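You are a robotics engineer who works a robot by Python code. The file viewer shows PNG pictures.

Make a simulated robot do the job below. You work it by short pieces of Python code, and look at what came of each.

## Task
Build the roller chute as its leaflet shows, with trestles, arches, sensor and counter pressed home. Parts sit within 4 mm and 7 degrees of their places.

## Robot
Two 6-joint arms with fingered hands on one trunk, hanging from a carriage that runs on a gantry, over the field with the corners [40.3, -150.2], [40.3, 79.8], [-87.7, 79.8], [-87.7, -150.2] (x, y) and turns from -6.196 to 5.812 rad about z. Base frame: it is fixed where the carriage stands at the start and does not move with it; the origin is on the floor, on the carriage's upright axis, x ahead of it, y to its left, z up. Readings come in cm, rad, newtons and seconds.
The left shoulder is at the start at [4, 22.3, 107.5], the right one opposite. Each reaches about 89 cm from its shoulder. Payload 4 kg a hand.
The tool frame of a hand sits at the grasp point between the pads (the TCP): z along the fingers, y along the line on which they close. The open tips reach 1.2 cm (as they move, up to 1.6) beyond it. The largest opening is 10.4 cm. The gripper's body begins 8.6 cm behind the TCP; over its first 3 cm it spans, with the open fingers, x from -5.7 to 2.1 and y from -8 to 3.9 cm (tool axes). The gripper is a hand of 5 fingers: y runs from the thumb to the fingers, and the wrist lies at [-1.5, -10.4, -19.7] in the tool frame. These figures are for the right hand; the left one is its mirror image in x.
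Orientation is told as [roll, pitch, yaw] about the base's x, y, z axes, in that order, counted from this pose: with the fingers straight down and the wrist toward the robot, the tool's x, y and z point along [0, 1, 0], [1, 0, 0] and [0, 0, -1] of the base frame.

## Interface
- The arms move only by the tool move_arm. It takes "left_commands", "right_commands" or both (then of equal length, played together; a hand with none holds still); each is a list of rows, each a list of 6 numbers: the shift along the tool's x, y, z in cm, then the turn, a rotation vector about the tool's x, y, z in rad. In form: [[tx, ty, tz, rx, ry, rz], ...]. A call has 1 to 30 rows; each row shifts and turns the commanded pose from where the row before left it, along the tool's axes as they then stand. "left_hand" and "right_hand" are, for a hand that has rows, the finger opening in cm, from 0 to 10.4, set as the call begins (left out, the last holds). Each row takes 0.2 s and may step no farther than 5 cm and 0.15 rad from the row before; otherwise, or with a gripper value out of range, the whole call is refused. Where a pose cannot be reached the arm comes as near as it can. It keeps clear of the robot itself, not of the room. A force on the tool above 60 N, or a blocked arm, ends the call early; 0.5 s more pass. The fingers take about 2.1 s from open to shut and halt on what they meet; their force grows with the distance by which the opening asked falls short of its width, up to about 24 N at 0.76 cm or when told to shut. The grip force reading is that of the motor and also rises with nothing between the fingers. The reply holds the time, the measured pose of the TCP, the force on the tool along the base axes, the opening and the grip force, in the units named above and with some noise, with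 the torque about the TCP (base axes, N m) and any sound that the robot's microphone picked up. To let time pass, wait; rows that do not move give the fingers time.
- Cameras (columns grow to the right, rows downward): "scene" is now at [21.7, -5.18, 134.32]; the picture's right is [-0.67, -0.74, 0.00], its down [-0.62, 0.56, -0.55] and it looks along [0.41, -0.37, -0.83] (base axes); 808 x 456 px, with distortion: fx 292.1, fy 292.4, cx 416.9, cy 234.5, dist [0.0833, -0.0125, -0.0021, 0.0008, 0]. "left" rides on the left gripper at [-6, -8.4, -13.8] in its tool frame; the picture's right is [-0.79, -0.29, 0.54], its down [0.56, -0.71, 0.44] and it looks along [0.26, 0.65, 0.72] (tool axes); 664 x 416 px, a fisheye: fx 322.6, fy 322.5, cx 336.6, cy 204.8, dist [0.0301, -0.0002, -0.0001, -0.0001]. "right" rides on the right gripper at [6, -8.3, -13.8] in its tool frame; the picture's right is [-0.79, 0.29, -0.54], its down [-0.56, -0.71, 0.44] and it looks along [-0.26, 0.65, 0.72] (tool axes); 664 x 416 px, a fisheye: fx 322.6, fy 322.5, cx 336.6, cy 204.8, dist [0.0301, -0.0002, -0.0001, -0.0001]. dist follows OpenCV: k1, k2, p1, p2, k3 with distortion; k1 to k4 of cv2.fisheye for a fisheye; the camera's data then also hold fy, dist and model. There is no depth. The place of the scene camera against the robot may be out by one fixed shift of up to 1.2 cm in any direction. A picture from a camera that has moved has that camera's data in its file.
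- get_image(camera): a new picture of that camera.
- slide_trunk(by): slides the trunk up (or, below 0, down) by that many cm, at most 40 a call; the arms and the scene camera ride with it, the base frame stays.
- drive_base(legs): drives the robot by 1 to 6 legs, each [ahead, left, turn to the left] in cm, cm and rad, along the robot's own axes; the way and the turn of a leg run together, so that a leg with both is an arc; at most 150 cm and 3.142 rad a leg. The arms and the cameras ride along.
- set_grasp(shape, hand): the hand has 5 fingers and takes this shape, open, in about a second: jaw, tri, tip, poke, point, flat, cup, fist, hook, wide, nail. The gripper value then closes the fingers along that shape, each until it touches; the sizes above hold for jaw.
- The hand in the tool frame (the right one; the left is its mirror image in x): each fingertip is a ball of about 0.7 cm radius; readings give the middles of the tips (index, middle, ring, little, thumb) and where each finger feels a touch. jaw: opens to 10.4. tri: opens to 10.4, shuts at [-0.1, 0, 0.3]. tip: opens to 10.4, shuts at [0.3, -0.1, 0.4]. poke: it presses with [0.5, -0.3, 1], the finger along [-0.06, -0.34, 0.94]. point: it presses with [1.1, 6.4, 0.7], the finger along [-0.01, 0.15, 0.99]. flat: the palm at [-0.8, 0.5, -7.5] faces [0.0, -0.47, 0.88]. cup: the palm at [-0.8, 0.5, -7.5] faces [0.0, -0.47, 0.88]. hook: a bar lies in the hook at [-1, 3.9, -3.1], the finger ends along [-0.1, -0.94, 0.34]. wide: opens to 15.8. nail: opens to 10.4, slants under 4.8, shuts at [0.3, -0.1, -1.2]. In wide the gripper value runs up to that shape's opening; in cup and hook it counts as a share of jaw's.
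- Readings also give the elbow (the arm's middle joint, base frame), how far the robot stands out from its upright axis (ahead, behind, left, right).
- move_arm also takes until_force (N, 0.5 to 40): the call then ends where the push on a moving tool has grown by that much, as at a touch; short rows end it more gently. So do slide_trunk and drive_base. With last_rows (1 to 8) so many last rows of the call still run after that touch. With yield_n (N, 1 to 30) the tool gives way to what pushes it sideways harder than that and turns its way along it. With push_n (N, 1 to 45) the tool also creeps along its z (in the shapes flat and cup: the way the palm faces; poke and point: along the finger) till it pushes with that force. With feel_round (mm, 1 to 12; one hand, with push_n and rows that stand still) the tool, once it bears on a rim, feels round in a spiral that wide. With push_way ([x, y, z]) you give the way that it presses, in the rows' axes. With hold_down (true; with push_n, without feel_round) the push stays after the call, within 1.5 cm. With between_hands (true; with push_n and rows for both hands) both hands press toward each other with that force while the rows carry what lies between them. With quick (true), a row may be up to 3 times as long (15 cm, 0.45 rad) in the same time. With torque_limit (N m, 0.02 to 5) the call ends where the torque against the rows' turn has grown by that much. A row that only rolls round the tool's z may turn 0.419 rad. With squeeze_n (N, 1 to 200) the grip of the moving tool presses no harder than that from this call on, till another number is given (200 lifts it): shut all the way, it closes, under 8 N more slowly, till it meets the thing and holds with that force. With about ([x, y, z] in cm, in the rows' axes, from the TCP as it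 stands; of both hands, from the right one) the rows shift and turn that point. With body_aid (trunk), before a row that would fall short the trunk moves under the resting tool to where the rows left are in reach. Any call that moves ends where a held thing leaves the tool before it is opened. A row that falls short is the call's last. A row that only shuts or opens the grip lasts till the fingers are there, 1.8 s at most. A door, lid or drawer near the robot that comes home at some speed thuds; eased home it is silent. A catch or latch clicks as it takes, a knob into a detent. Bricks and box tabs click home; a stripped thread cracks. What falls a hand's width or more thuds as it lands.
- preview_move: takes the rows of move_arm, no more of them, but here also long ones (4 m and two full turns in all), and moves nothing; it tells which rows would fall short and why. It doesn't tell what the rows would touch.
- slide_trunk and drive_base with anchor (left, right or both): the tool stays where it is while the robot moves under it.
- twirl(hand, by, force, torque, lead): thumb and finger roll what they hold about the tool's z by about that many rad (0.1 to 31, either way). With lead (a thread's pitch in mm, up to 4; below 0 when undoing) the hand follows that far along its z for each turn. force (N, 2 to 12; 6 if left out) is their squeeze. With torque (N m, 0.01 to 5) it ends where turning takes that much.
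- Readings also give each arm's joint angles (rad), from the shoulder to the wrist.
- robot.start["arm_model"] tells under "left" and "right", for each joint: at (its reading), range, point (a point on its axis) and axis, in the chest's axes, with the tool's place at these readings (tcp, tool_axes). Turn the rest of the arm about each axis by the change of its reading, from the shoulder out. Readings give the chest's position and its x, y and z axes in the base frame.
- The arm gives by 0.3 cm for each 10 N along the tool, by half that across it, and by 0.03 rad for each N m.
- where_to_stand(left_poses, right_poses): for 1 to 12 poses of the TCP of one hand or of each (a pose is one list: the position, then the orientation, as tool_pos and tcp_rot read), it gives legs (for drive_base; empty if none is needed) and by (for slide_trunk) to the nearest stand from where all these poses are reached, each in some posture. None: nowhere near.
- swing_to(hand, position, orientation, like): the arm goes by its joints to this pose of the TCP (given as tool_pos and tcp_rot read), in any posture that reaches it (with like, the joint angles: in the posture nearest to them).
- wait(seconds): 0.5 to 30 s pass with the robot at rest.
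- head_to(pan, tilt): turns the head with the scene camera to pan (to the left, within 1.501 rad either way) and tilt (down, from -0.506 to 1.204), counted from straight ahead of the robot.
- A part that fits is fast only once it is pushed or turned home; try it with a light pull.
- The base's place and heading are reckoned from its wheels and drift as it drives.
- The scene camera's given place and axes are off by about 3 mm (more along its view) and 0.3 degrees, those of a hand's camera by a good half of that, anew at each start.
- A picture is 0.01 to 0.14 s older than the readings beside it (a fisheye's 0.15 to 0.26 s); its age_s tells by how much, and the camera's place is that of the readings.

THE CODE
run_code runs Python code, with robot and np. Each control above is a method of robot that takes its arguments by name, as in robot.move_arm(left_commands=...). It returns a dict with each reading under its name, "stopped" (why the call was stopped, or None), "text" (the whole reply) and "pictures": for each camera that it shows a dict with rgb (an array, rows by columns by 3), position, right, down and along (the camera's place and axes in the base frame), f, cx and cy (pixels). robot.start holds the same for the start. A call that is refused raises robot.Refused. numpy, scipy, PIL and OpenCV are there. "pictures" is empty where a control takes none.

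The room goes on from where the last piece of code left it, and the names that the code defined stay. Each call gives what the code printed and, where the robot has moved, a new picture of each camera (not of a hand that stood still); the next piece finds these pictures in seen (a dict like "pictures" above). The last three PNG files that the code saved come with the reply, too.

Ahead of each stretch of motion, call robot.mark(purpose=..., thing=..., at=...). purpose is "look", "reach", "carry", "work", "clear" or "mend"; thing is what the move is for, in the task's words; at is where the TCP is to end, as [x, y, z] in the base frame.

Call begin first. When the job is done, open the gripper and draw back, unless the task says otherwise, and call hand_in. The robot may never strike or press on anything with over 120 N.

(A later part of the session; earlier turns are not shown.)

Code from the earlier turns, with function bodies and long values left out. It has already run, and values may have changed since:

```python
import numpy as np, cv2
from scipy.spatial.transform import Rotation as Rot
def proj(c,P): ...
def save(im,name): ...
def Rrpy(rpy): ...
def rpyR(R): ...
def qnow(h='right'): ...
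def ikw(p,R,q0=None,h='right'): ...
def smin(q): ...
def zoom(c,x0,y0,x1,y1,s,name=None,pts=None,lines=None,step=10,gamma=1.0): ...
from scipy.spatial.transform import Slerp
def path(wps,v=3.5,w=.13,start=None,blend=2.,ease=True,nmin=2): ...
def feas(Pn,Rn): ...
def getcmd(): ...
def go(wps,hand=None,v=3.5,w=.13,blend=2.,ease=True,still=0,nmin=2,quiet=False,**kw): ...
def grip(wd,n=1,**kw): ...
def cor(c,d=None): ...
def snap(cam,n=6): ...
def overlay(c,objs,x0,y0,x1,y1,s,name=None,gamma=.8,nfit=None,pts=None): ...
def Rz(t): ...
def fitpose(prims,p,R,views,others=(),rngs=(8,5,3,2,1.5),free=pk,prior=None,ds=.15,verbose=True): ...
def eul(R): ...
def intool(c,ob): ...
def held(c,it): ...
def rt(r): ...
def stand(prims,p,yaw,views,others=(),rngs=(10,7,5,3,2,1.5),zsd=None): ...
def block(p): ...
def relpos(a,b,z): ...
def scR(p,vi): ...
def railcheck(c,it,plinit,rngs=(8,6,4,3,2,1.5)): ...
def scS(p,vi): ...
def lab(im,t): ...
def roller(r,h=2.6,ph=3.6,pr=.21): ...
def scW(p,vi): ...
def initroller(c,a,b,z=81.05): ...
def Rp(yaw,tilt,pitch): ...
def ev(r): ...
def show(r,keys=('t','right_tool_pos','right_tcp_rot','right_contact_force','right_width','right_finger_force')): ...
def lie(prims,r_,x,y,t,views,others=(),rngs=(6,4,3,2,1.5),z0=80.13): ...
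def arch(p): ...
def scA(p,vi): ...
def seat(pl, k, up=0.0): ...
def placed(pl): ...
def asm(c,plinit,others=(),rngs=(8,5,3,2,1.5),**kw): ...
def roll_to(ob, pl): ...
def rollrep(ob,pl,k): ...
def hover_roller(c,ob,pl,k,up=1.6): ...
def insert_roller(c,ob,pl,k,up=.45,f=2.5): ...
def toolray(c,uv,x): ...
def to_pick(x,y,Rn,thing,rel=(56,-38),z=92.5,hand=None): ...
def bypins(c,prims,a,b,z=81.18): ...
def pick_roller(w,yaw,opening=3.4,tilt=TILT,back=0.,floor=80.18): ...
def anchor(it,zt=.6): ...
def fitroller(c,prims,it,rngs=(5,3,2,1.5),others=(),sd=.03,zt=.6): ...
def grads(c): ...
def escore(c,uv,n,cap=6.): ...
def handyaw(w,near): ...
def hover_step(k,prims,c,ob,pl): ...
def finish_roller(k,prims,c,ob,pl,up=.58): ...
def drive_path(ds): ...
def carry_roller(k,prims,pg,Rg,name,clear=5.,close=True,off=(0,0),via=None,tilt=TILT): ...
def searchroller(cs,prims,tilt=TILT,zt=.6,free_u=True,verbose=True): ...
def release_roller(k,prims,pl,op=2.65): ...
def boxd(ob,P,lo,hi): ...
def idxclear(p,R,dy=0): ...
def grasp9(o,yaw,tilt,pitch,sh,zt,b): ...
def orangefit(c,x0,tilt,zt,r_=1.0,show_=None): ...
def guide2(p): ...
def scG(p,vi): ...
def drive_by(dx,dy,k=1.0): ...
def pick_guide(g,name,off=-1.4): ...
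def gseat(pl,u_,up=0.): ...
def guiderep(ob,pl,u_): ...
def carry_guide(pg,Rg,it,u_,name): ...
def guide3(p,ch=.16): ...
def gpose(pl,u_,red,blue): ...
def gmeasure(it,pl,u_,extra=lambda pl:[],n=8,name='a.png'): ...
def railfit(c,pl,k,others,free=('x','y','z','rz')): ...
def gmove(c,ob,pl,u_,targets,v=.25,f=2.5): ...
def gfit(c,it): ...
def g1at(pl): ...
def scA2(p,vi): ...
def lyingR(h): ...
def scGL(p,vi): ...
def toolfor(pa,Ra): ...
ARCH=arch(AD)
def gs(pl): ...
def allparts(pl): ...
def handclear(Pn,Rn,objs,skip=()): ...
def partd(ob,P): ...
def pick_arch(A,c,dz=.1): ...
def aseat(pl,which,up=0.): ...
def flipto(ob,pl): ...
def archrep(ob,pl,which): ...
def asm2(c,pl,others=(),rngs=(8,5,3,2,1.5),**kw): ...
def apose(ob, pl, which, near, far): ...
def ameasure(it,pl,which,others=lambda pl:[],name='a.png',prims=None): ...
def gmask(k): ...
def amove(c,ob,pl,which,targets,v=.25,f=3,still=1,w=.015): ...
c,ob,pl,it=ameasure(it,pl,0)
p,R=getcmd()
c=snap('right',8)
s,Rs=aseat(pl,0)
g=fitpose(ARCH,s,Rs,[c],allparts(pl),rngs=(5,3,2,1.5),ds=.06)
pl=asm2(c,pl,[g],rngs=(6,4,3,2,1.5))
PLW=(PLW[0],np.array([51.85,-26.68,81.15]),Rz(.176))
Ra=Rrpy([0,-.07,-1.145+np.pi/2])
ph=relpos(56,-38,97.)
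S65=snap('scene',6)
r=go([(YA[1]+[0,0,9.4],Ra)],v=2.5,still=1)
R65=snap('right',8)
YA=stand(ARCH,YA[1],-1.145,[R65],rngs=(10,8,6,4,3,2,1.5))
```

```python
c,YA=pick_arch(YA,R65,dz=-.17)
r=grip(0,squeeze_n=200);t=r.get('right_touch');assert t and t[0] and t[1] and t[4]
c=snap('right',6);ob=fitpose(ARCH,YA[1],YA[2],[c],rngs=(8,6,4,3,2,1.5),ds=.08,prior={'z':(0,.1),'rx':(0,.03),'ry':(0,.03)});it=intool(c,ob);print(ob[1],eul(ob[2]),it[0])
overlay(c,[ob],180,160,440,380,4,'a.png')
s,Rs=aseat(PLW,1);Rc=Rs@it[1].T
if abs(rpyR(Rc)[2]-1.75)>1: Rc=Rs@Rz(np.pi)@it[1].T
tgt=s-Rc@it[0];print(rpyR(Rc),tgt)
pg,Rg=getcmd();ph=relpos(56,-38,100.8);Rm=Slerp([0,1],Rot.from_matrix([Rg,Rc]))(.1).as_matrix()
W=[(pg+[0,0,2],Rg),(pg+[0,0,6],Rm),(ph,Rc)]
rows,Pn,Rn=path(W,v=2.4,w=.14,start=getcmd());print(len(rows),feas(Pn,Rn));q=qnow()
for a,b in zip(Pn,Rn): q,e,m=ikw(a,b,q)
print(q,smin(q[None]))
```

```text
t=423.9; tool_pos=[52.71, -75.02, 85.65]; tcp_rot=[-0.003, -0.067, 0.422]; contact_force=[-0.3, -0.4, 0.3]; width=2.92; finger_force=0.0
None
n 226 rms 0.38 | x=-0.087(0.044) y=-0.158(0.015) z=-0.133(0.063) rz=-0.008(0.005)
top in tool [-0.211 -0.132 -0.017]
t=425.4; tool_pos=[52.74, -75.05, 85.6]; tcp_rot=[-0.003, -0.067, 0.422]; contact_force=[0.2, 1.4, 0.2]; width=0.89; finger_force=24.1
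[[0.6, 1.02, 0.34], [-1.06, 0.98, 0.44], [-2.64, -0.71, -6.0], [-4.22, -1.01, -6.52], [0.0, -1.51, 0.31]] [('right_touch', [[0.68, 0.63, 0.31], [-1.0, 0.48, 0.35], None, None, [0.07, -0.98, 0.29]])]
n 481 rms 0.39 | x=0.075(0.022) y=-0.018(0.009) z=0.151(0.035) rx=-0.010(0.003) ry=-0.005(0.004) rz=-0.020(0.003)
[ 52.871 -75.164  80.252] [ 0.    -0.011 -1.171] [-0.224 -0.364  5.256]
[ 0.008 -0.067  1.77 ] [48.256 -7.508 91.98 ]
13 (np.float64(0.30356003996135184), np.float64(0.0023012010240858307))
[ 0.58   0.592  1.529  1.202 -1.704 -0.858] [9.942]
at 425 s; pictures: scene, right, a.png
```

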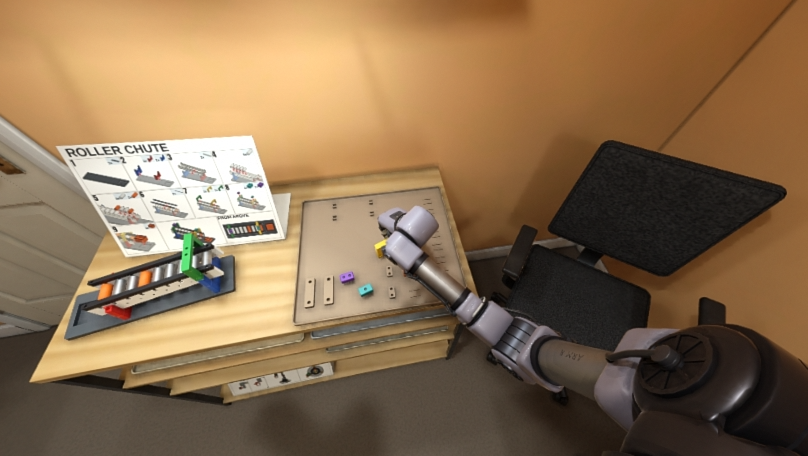

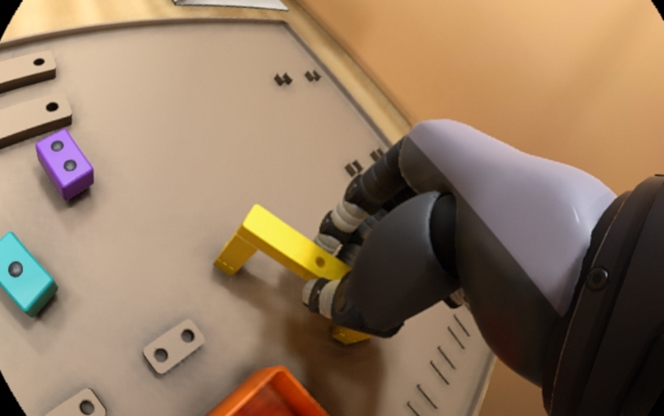

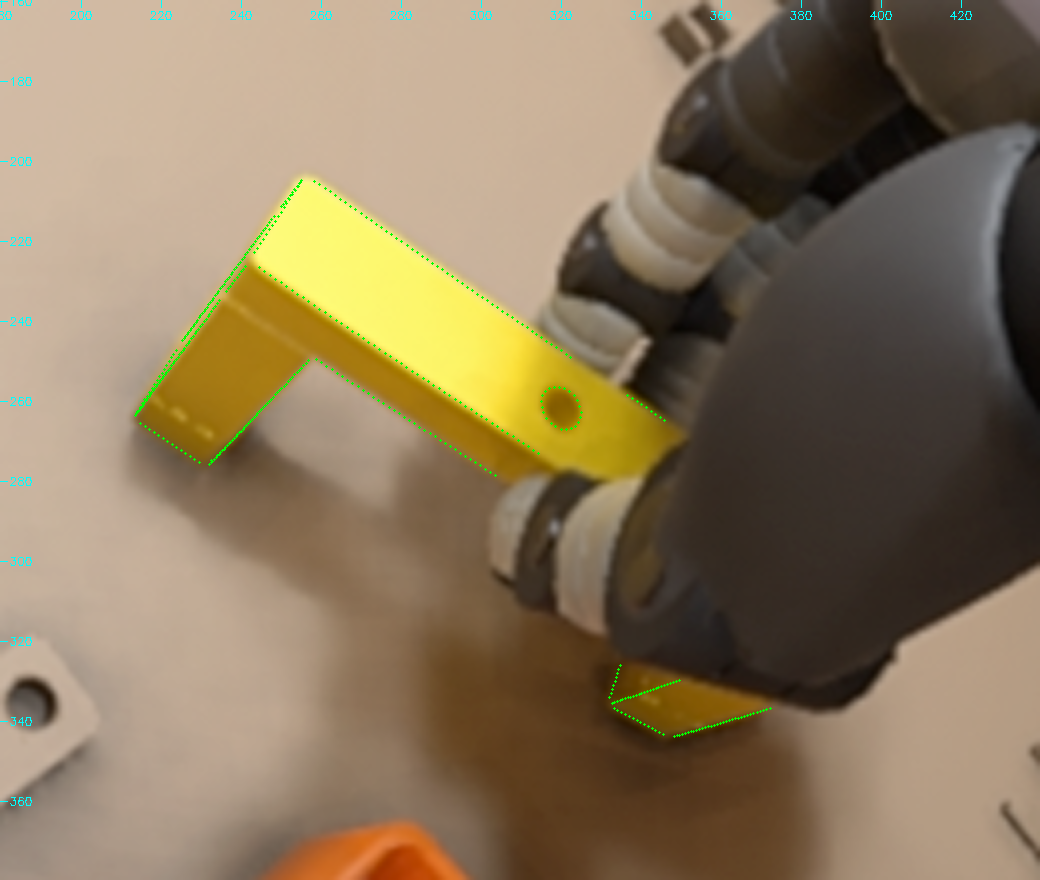

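```python
robot.mark(purpose='carry',thing='yellow arch',at=tgt.tolist())
r=go(W,v=2.4,w=.14);t=r.get('right_touch');print(t);assert t and t[4]
r=drive_by(*(tgt[:2]-ph[:2]));assert not r['stopped']
def ga(pl): return [(ARCH,)+aseat(pl,0)]
r=go([(tgt+[0,0,4.5],Rc),(tgt+[0,0,2.6],Rc)],v=1.8,still=1,blend=0)
c=snap('right',8)
ob=fitpose(ARCH,*held(c,it),[c],rngs=(8,6,4,3,2,1.5),ds=.08);it=intool(c,ob)
c,ob,pl,it=ameasure(it,PLW,1,others=ga)
overlay(c,[ob]+allparts(pl)+ga(pl),150,100,450,416,4,'b.png')
```

```text
t=428.5; tool_pos=[52.75, -75.16, 101.11]; tcp_rot=[0.012, -0.07, 1.768]; contact_force=[0.3, 0.2, -0.1]; width=0.86; finger_force=23.7
[[0.62, 0.59, 0.37], [-0.95, 0.59, 0.39], None, None, [0.04, -1.01, 0.35]]
t=432.3; tool_pos=[47.44, -6.11, 100.96]; tcp_rot=[0.012, -0.07, 1.781]; contact_force=[0.5, 0.4, -0.4]; width=0.78; finger_force=23.9
t=434.3; tool_pos=[48.28, -7.56, 94.51]; tcp_rot=[0.006, -0.07, 1.772]; contact_force=[0.0, -0.2, -0.3]; width=0.78; finger_force=23.8
n 477 rms 0.34 | x=-0.191(0.008) y=-0.100(0.017) z=0.051(0.030) rx=-0.011(0.004) ry=0.039(0.003) rz=0.012(0.002)
n 637 rms 0.34 | x=0.000(0.007) y=0.000(0.014) z=-0.002(0.026) rx=-0.000(0.003) ry=-0.000(0.002) rz=0.000(0.002)
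n 805 rms 0.35 | x=0.085(0.007) y=0.089(0.017) z=0.084(0.021) rz=0.001(0.001)
[-0.017 -0.42   5.204] [ 51.949 -26.588  81.234] 0.1773649378364896
  near foot [-0.105 -0.131  2.75 ]  far foot [-0.113  0.005  2.4  ]  lean -0.002
at 434 s; pictures: scene, right, left, a.png, b.png
```

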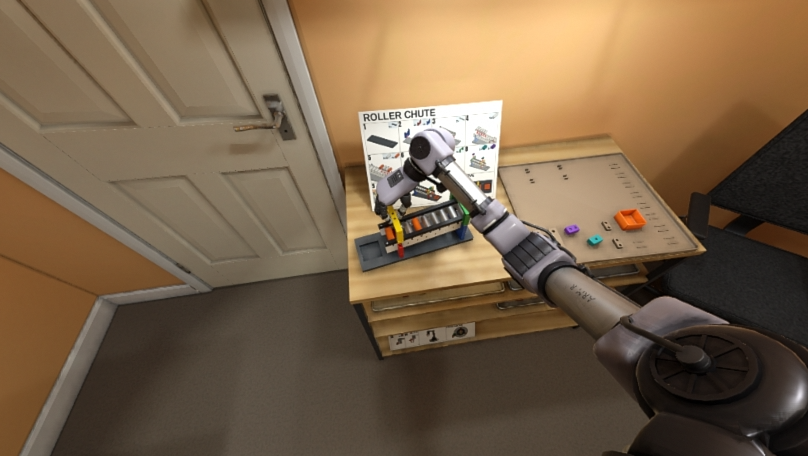

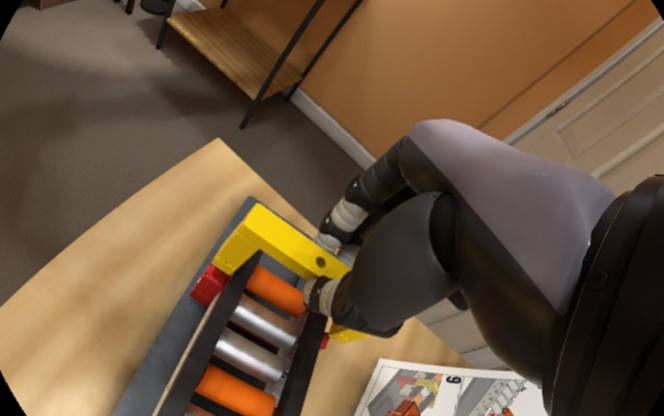

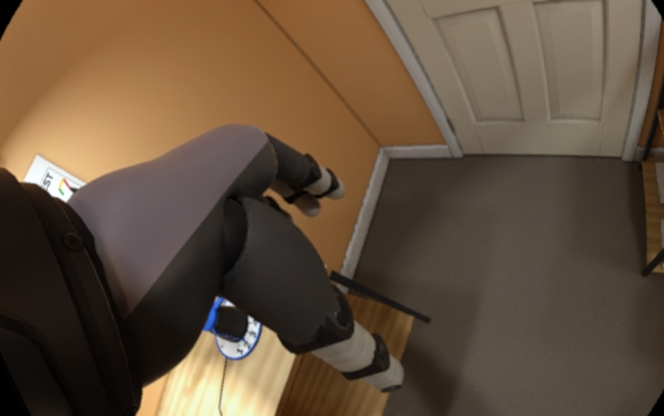

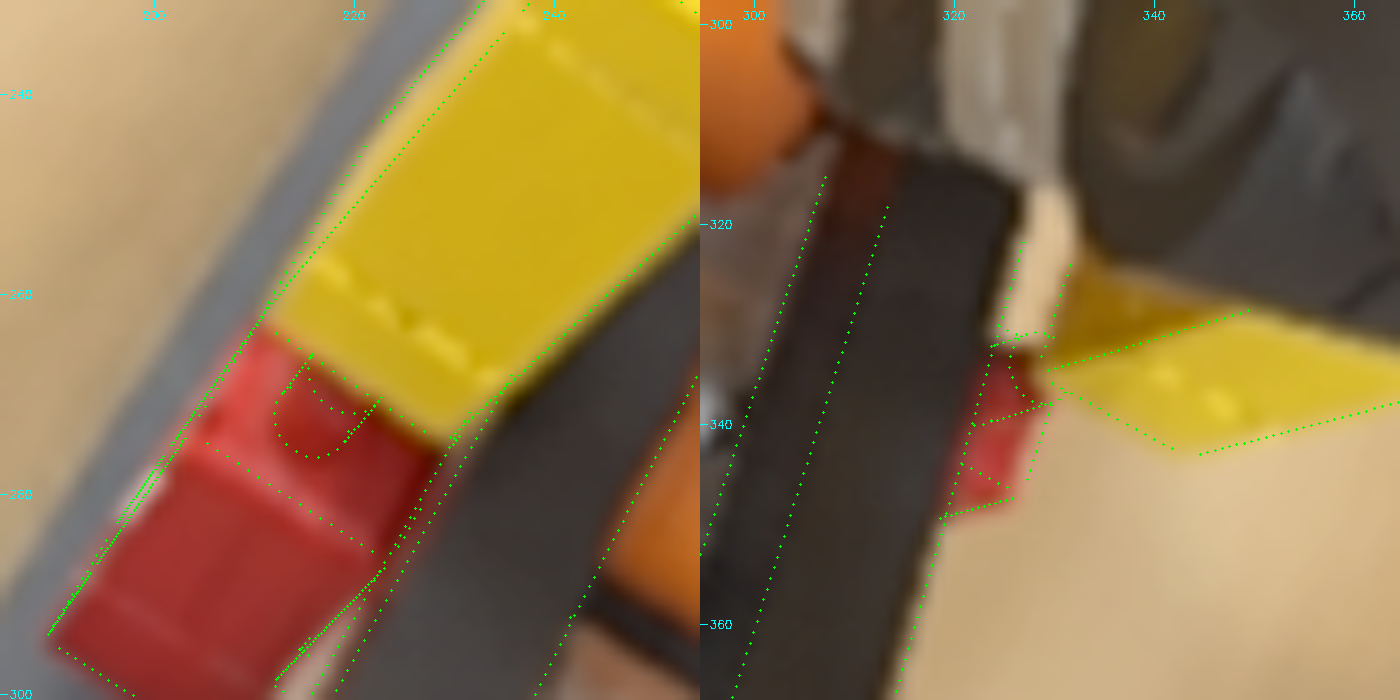

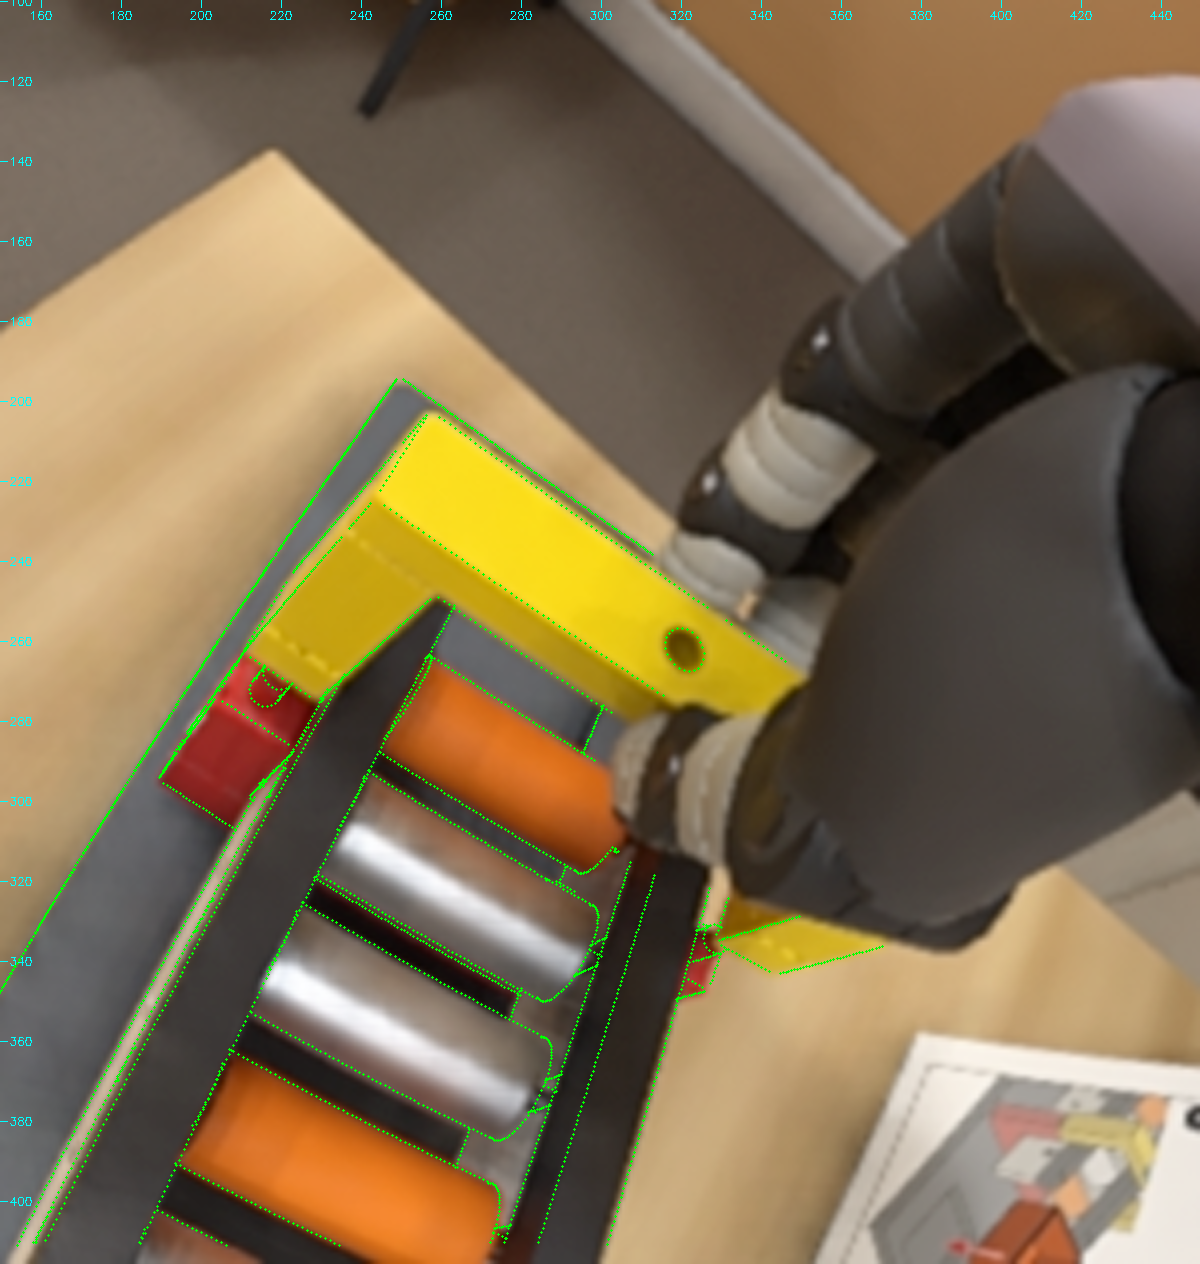

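```python
import inspect
print(getcmd())
```

```text
(array([48.256, -7.508, 94.58 ]), array([[-0.98 , -0.198, -0.021],
       [-0.199,  0.978,  0.064],
       [ 0.008,  0.067, -0.998]]))
at 434 s; pictures: none, as the robot has not moved
```

```python
robot.mark(purpose='carry',thing='yellow arch',at=[48.4,-7.5,92.1])
amove(c,ob,pl,1,[((0,-.12,2.1),(-.10,2.15)),((0,-.10,1.25),(-.10,1.38))],v=.4)
c,ob,pl,it=ameasure(it,pl,1,others=ga)
```

```text
t=436.0; tool_pos=[48.11, -7.65, 93.33]; tcp_rot=[-0.041, -0.066, 1.761]; contact_force=[-0.5, -0.3, -1.0]; width=0.78; finger_force=24.4
torque [0.01, 0.02, -0.01] []
n 633 rms 0.35 | x=0.003(0.008) y=-0.002(0.015) z=0.042(0.030) rx=0.004(0.003) ry=-0.000(0.002) rz=0.002(0.002)
n 765 rms 0.29 | x=0.020(0.007) y=-0.324(0.016) z=-0.008(0.020) rz=-0.000(0.001)
[-0.022 -0.42   5.162] [ 51.968 -26.912  81.226] 0.17736122364941168
  near foot [ 0.013 -0.131  1.381]  far foot [ 0.013 -0.126  1.483]  lean -0.002
at 436 s; pictures: scene, right, a.png
```

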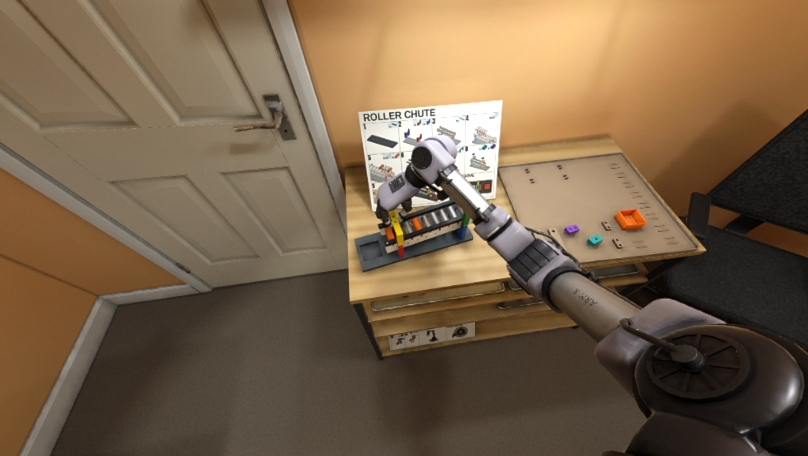

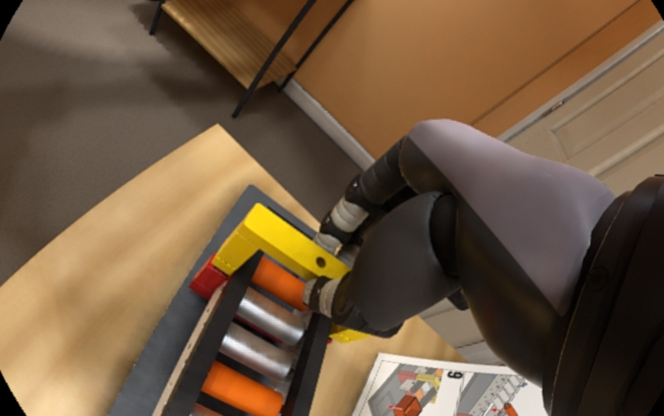

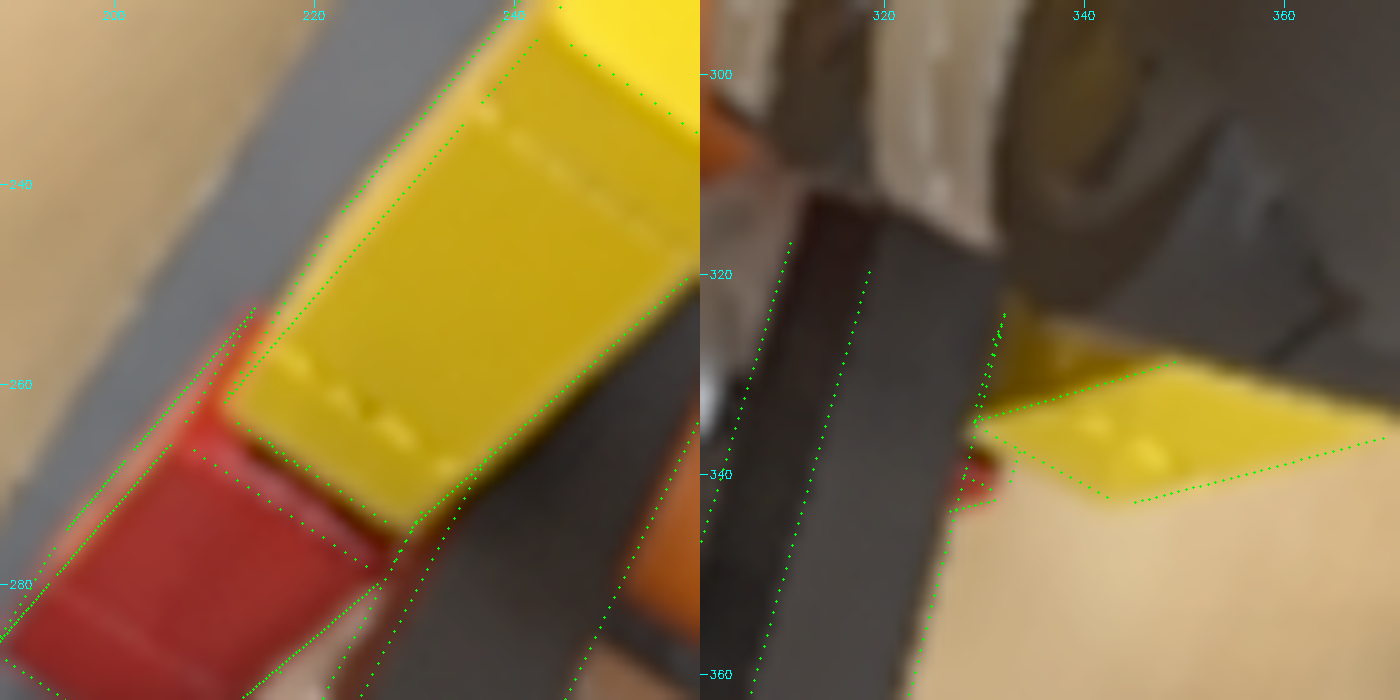

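```python
print(PLW[1],pl[1])
_=overlay(c,[ob]+allparts(pl),140,170,400,416,5,'a.png',gamma=.7,nfit=5)
```

```text
[ 51.85 -26.68  81.15] [ 51.968 -26.912  81.226]
at 436 s; pictures: a.png
```

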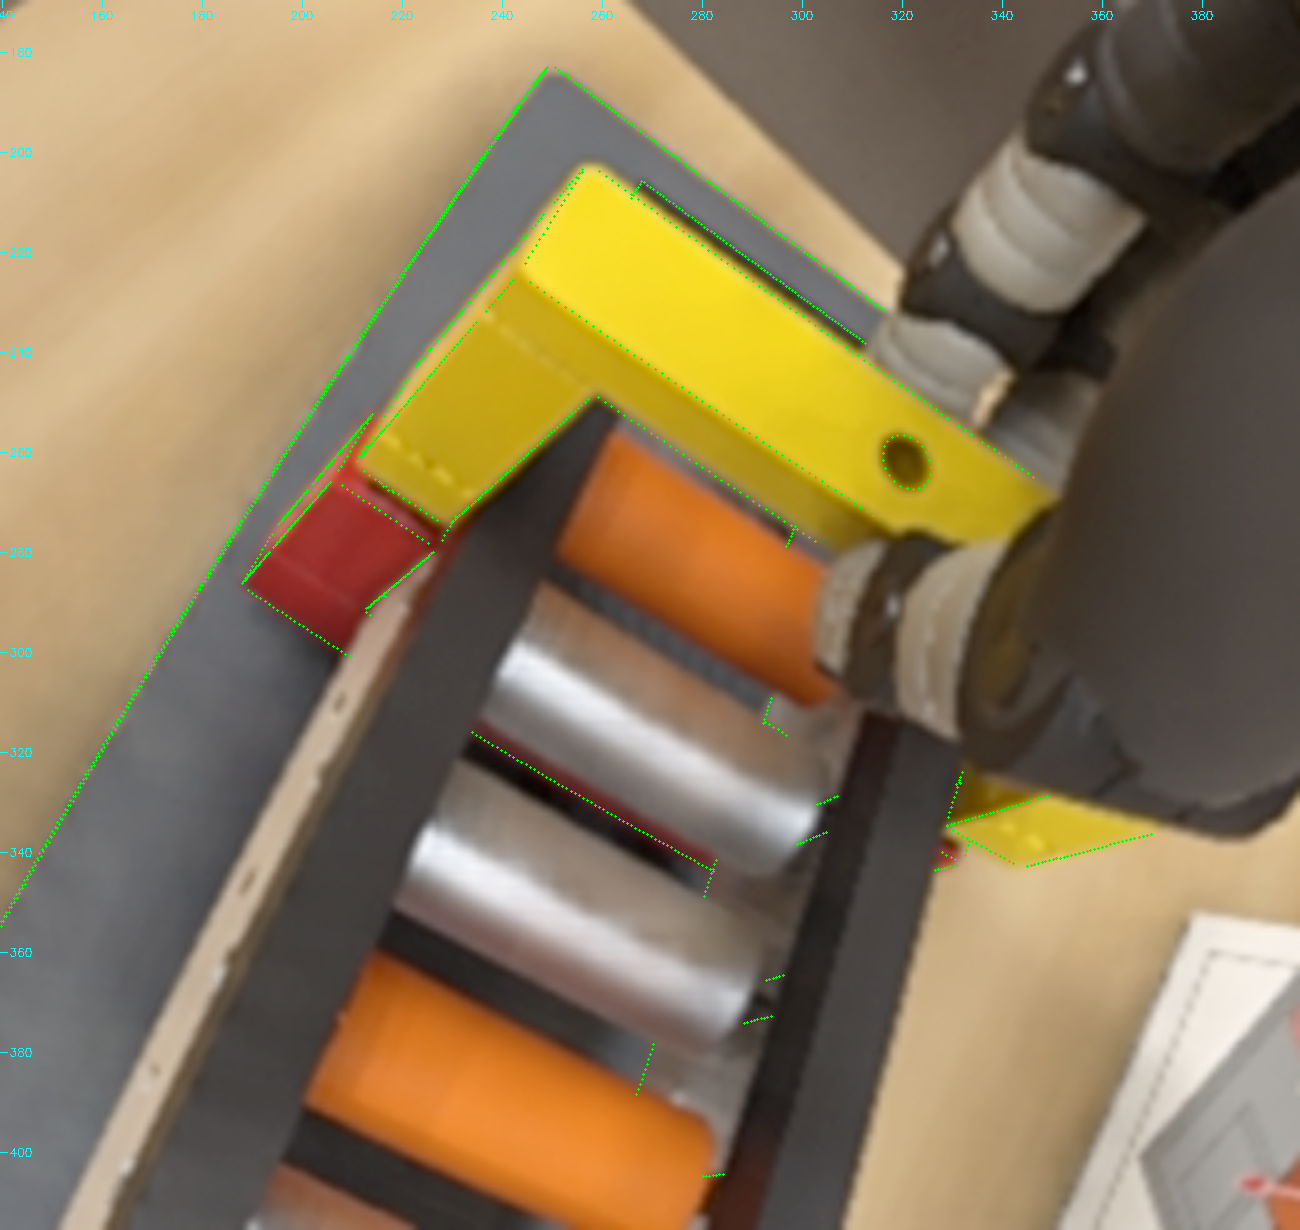

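```python
r=amove(c,ob,pl,1,[((.02,-.04,1.05),(-.04,1.15)),((.02,-.02,.8),(-.02,.86)),((.02,-.02,.1),(-.02,.1))],v=.2,f=4)
c,ob,pl,it=ameasure(it,pl,1,others=ga)
```

```text
t=437.8; tool_pos=[48.13, -7.36, 92.18]; tcp_rot=[-0.036, -0.068, 1.762]; contact_force=[-0.2, -0.7, 0.9]; width=0.78; finger_force=23.9
torque [-0.01, 0.0, -0.01] []
n 605 rms 0.34 | x=0.007(0.008) y=-0.064(0.015) z=0.024(0.030) rx=-0.014(0.003) ry=-0.005(0.002) rz=0.006(0.002)
n 743 rms 0.28 | x=0.007(0.006) y=0.251(0.017) z=-0.012(0.018) rz=0.000(0.001)
[-0.017 -0.483  5.134] [ 51.976 -26.661  81.214] 0.17749619061885558
  near foot [-0.026 -0.092  0.155]  far foot [-0.027 -0.013  0.201]  lean -0.015
at 438 s; pictures: scene, right, a.png
```

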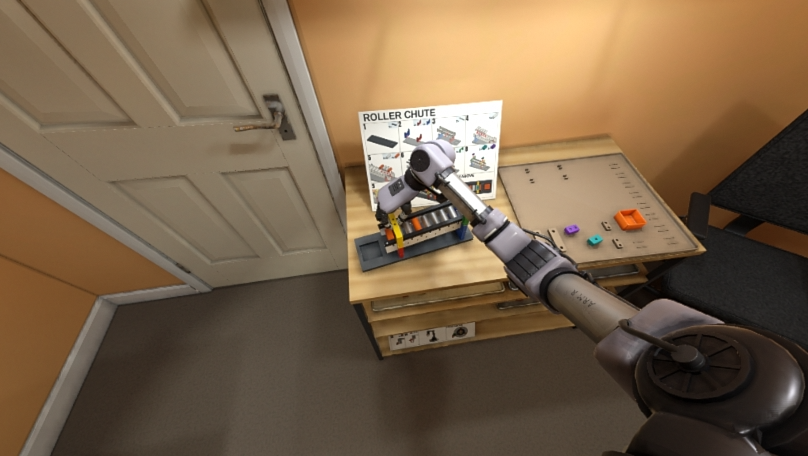

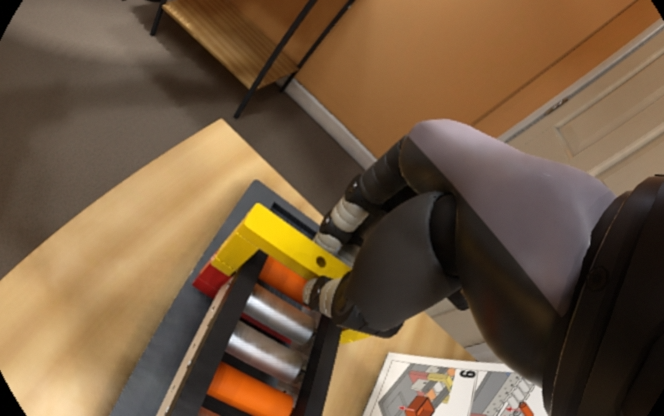

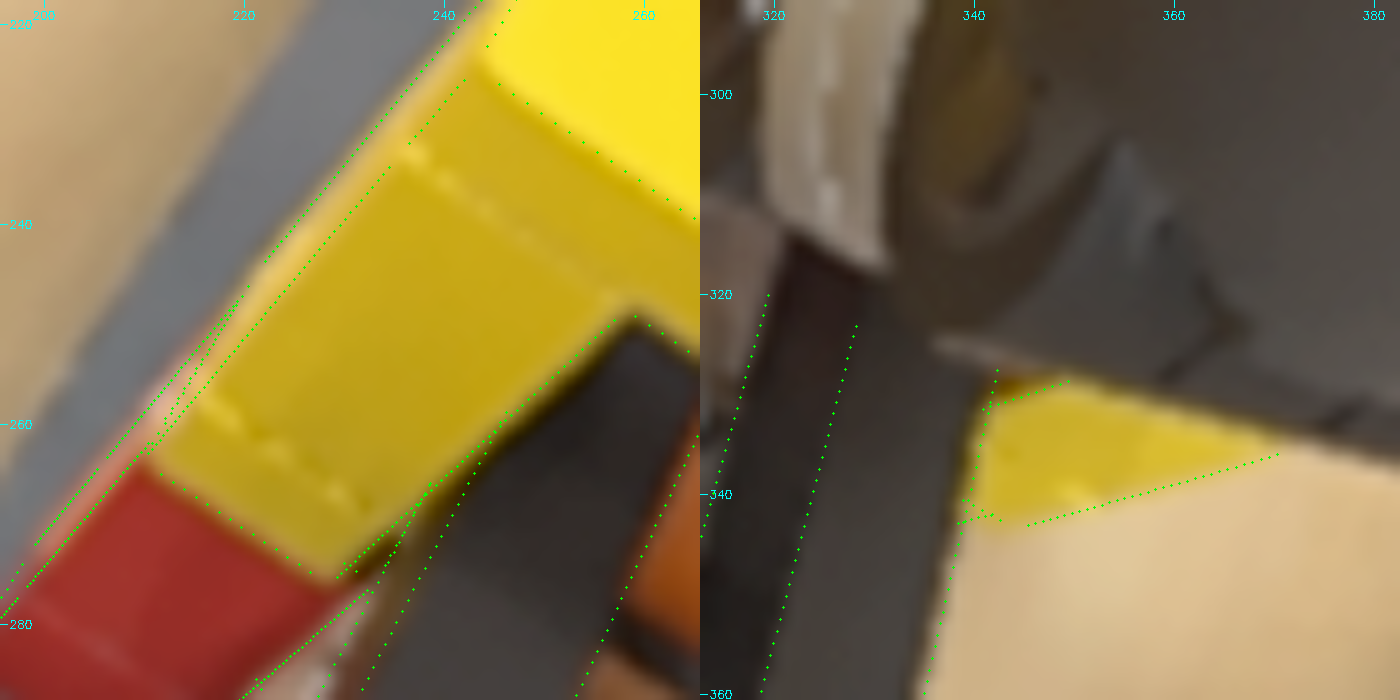

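```python
robot.mark(purpose='work',thing='yellow arch',at=[48.13,-7.36,91.8])
p,R=getcmd()
r=go([(p+[0,0,-1.2],R)],v=.15,until_force=18,ease=False);rt(r)
c,ob,pl,it=ameasure(it,pl,1,others=ga)
```

```text
t=439.8; tool_pos=[48.13, -7.4, 92.13]; tcp_rot=[-0.036, -0.068, 1.762]; contact_force=[-1.5, -2.2, 3.2]; width=0.85; finger_force=23.6
   >> ['heard: snap', "stopped in row 8 (right hand): the force on the tool changed by as much as was asked; the commanded pose now lies on the row's line, as far along as the tool got"]
t: 439.8
right_tool_pos: [48.13, -7.4, 92.13]
right_tcp_rot: [-0.036, -0.068, 1.762]
right_contact_force: [-1.5, -2.2, 3.2]
right_torque: [-0.01, 0.01, -0.02]
right_width: 0.85
right_finger_force: 23.6
right_fingertips: [[0.6, 1.02, 0.34], [-1.0, 0.88, 0.4], [-2.69, -0.42, -6.51], [-4.34, -0.76, -7.12], [0.07, -1.46, 0.22]]
right_touch: [[0.62, 0.6, 0.3], [-0.91, 0.47, 0.32], -, -, [-0.01, -1.04, 0.32]]
heard: snap
stopped in row 8 (right hand): the force on the tool changed by as much as was asked; the commanded pose now lies on the row's line, as far along as the tool got
n 587 rms 0.34 | x=-0.027(0.008) y=0.043(0.016) z=0.042(0.031) rx=0.022(0.003) ry=0.006(0.002) rz=-0.001(0.002)
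n 750 rms 0.30 | x=-0.022(0.006) y=0.002(0.017) z=-0.005(0.019) rz=-0.001(0.001)
[-0.    -0.432  5.094] [ 51.949 -26.66   81.209] 0.17695967891466308
  near foot [-0.046 -0.093  0.167]  far foot [-0.047 -0.016  0.197]  lean 0.008
at 440 s; pictures: scene, a.png
```

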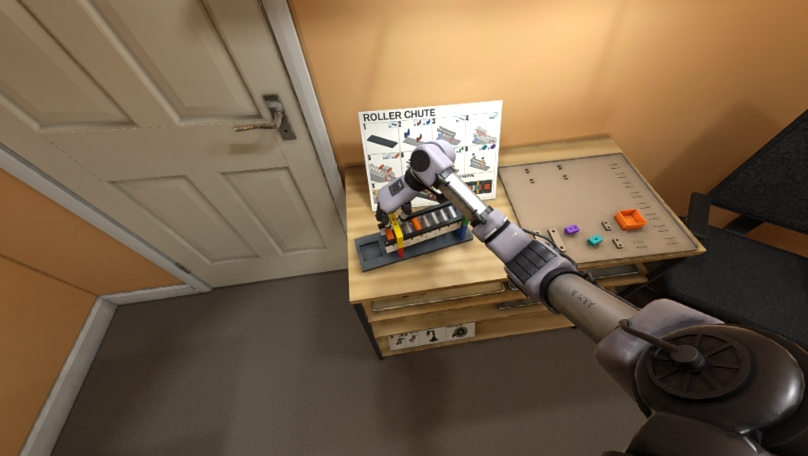

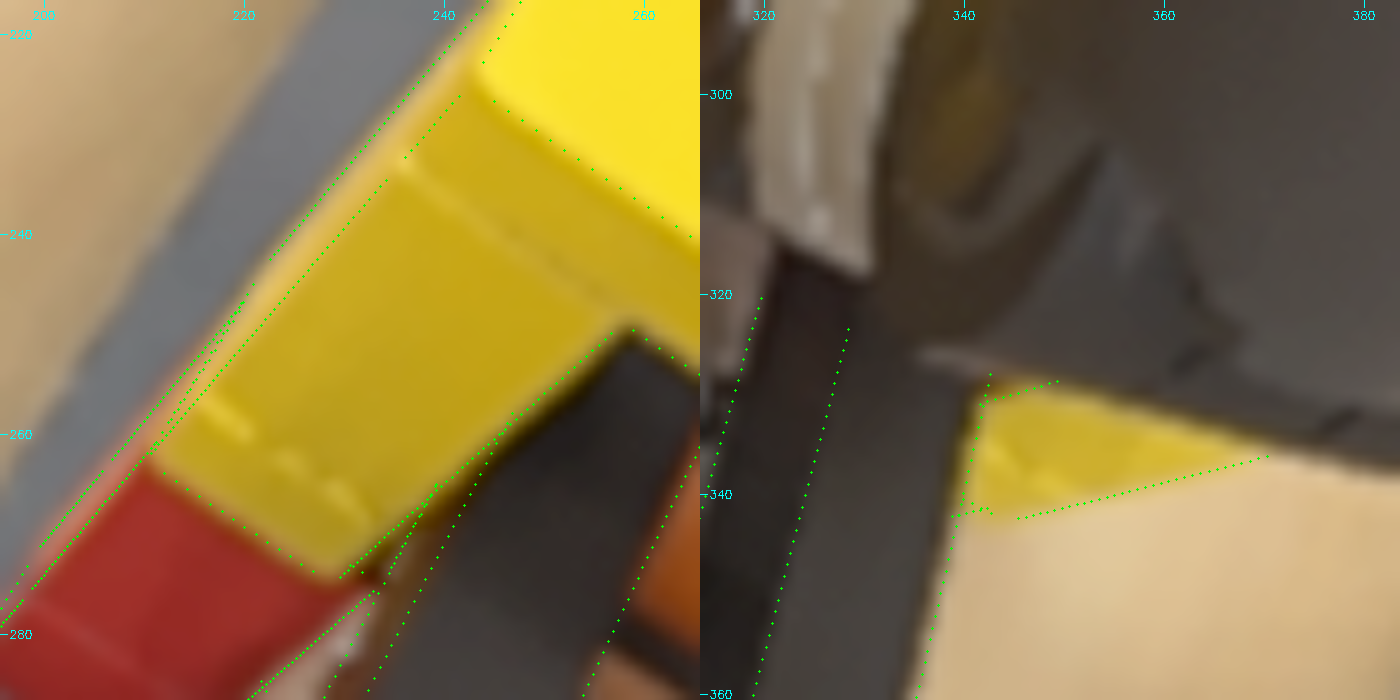

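```python
robot.mark(purpose='clear',thing='yellow arch',at=[48.13,-7.4,96.5])
grip(2.9)
p,R=getcmd()
r=go([(p+[0,0,4.4],R)],v=1.5,still=1)
import os
print([f for f in os.listdir('.') if f.endswith('png')][:200])
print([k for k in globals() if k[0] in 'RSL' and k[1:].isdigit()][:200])
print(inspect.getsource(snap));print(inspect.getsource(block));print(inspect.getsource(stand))
```

```text
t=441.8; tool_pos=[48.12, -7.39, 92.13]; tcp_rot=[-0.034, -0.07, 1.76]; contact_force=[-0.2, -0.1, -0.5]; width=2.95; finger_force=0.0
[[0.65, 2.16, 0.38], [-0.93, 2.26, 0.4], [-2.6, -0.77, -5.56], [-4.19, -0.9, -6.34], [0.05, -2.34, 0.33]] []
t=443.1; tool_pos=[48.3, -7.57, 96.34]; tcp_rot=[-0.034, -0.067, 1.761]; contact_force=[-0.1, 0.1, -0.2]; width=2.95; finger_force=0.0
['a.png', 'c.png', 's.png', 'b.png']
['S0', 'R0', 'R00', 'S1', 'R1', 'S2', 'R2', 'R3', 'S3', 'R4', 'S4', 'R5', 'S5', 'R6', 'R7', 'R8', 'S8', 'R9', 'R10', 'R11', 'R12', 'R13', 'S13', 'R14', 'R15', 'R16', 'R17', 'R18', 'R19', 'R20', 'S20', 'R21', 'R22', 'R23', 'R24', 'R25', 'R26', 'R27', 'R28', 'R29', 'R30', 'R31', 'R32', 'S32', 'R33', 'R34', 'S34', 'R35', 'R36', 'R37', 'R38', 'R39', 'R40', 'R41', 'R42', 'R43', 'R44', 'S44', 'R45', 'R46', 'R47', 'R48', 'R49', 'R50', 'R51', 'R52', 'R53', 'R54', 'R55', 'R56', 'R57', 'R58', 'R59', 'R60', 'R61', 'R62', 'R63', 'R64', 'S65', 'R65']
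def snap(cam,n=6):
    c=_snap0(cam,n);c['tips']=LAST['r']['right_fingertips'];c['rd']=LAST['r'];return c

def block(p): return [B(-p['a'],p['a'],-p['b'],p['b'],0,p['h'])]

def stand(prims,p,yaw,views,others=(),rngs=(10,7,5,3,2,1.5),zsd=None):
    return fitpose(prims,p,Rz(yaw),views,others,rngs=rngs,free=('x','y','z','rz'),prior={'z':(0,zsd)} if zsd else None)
at 443 s; pictures: scene, right
```

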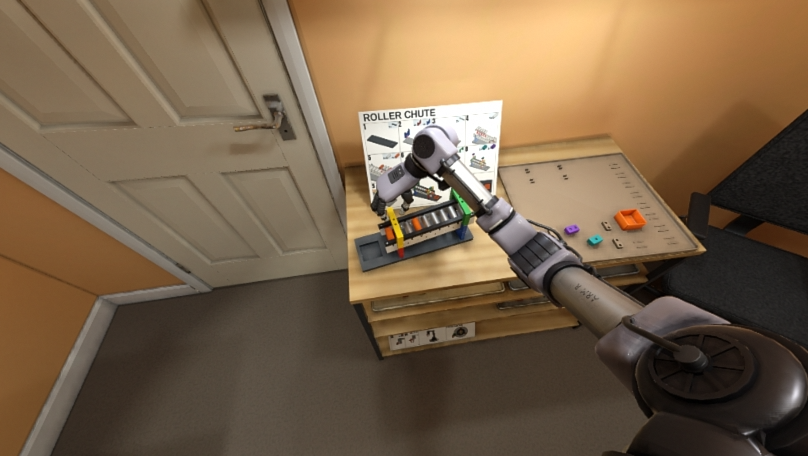

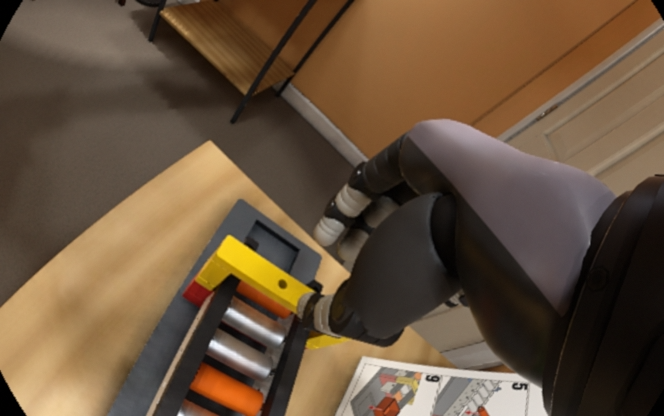

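```python
R66=snap('right',8)
import cv2
def leaf(c,u0=0,u1=1,v0=0,v1=1,W=1000):
    A=np.array([77,-1,106.]);Bv=np.array([0,-42.5,0.]);Cv=np.array([-15,0,-26.])
    H=int(W*(v1-v0)*30/((u1-u0)*42.5))
    u,v=np.meshgrid(np.linspace(u0,u1,W),np.linspace(v0,v1,H))
    P=A+u[...,None]*Bv+v[...,None]*Cv
    cc=cor(c);uv=proj(cc,P.reshape(-1,3)).reshape(H,W,2).astype(np.float32)
    im=cv2.remap(np.asarray(c['rgb']).astype(np.float32),uv[...,0],uv[...,1],cv2.INTER_CUBIC)
    back=((P-np.array(cc['position']))@np.array(cc['along']))<0;im[back]=0
    return np.clip(im,0,255).astype(np.uint8)
names=[k for k in list(globals()) if k[0]=='R' and k[1:].isdigit() and isinstance(globals()[k],dict)]
ims=[]
for k in names:
    try:
        im=leaf(globals()[k],W=200).copy();cv2.putText(im,k,(2,14),0,.5,(255,0,0),2);ims.append(im)
    except Exception as e: print(k,e)
while len(ims)%8: ims.append(ims[0]*0)
save(np.vstack([np.hstack(ims[i:i+8]) for i in range(0,len(ims),8)]),'a.png')
```

```text
at 443 s; pictures: a.png
```

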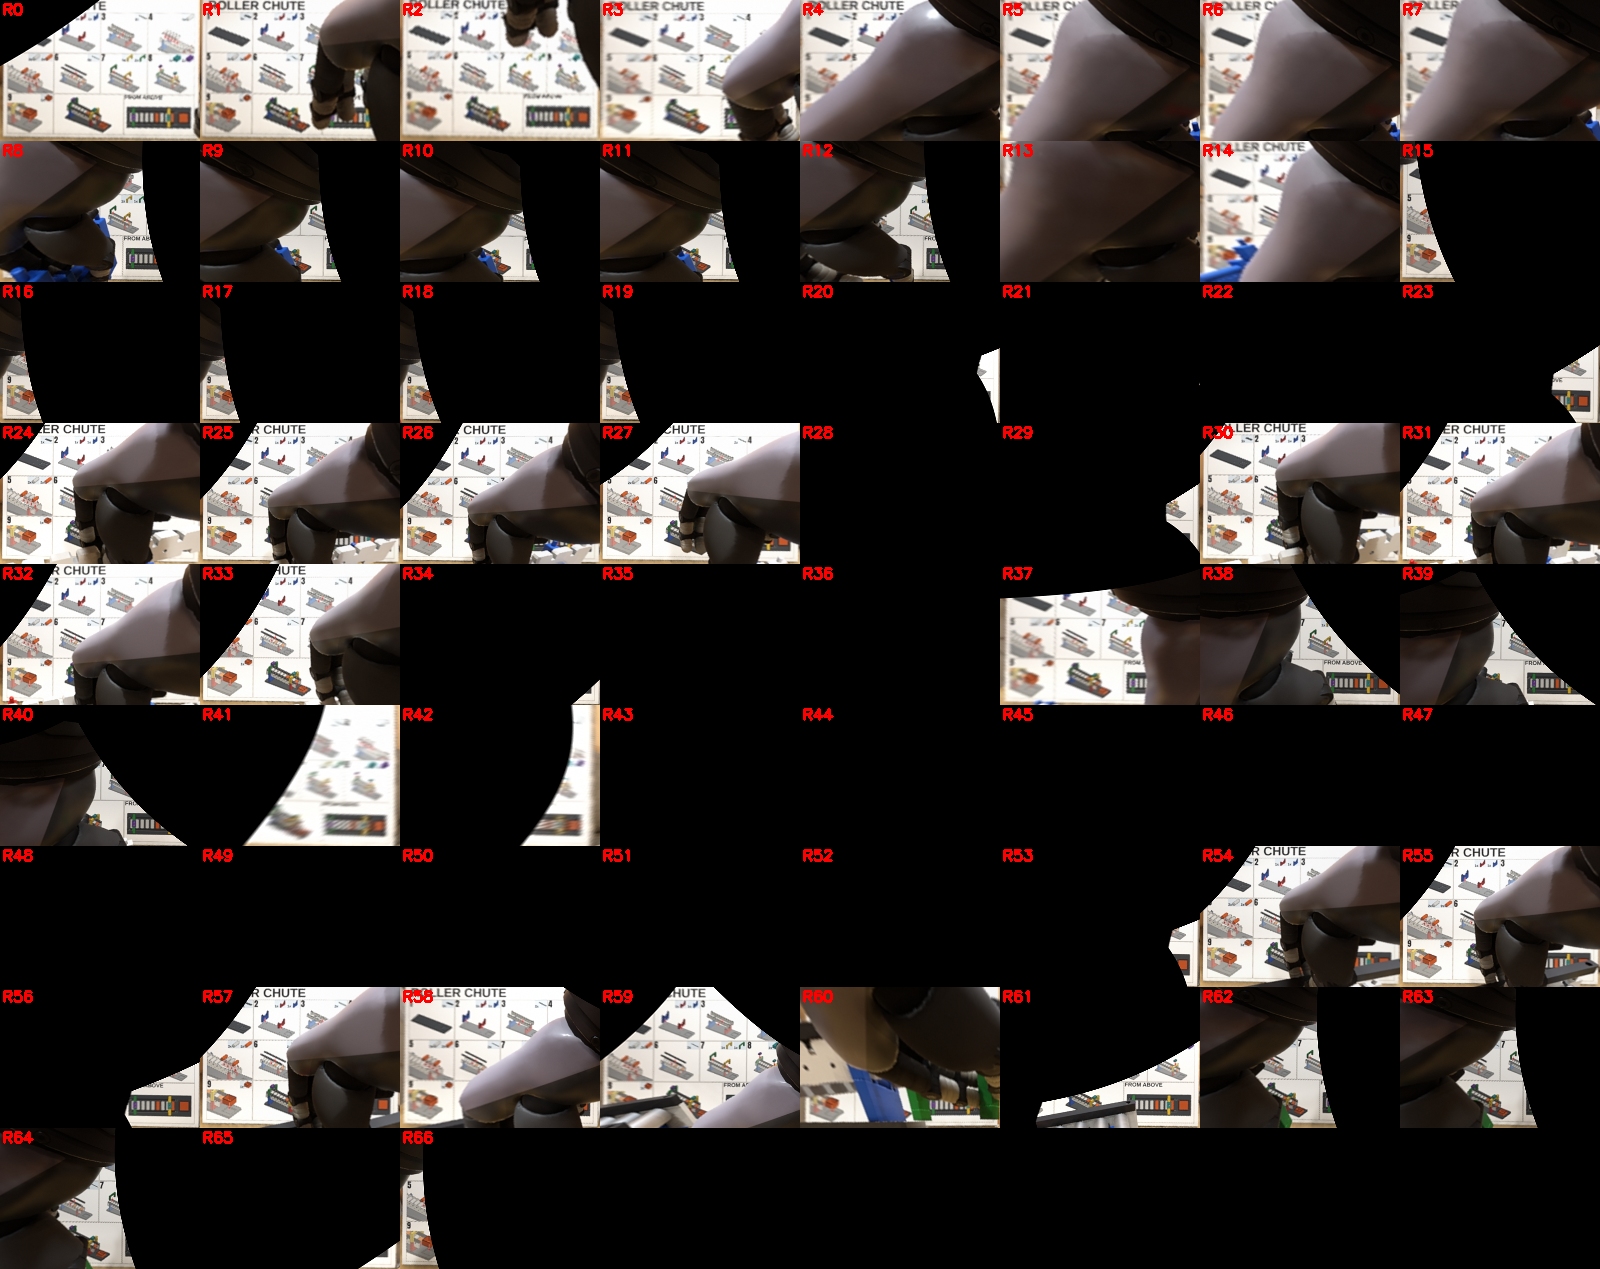

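```python
a=[leaf(globals()[k],.58,1.02,.62,1.0,W=750) for k in ('R38','R56','R61','R39')]
b=[leaf(globals()[k],.7,1.0,.3,.72,W=500) for k in ('R59','R61','R0')]
save(np.vstack([np.hstack(a[:2]),np.hstack(a[2:]),np.hstack(b)]),'a.png')
ims=[]
for k in ('R37','R43','R49','R51','R65'):
    cc=globals()[k];row=[]
    for P in ([44.75,-61.35,82],[40,-66.2,82]):
        uv=proj(cor(cc),np.array(P))[0].astype(int);x0=int(np.clip(uv[0]-35,0,594));y0=int(np.clip(uv[1]-35,0,346))
        row.append(cv2.resize(np.asarray(cc['rgb'])[y0:y0+70,x0:x0+70].astype(np.uint8),(320,320),interpolation=cv2.INTER_CUBIC))
    ims.append(np.vstack(row))
save(np.hstack(ims),'b.png')
```

```text
at 443 s; pictures: a.png, b.png
```

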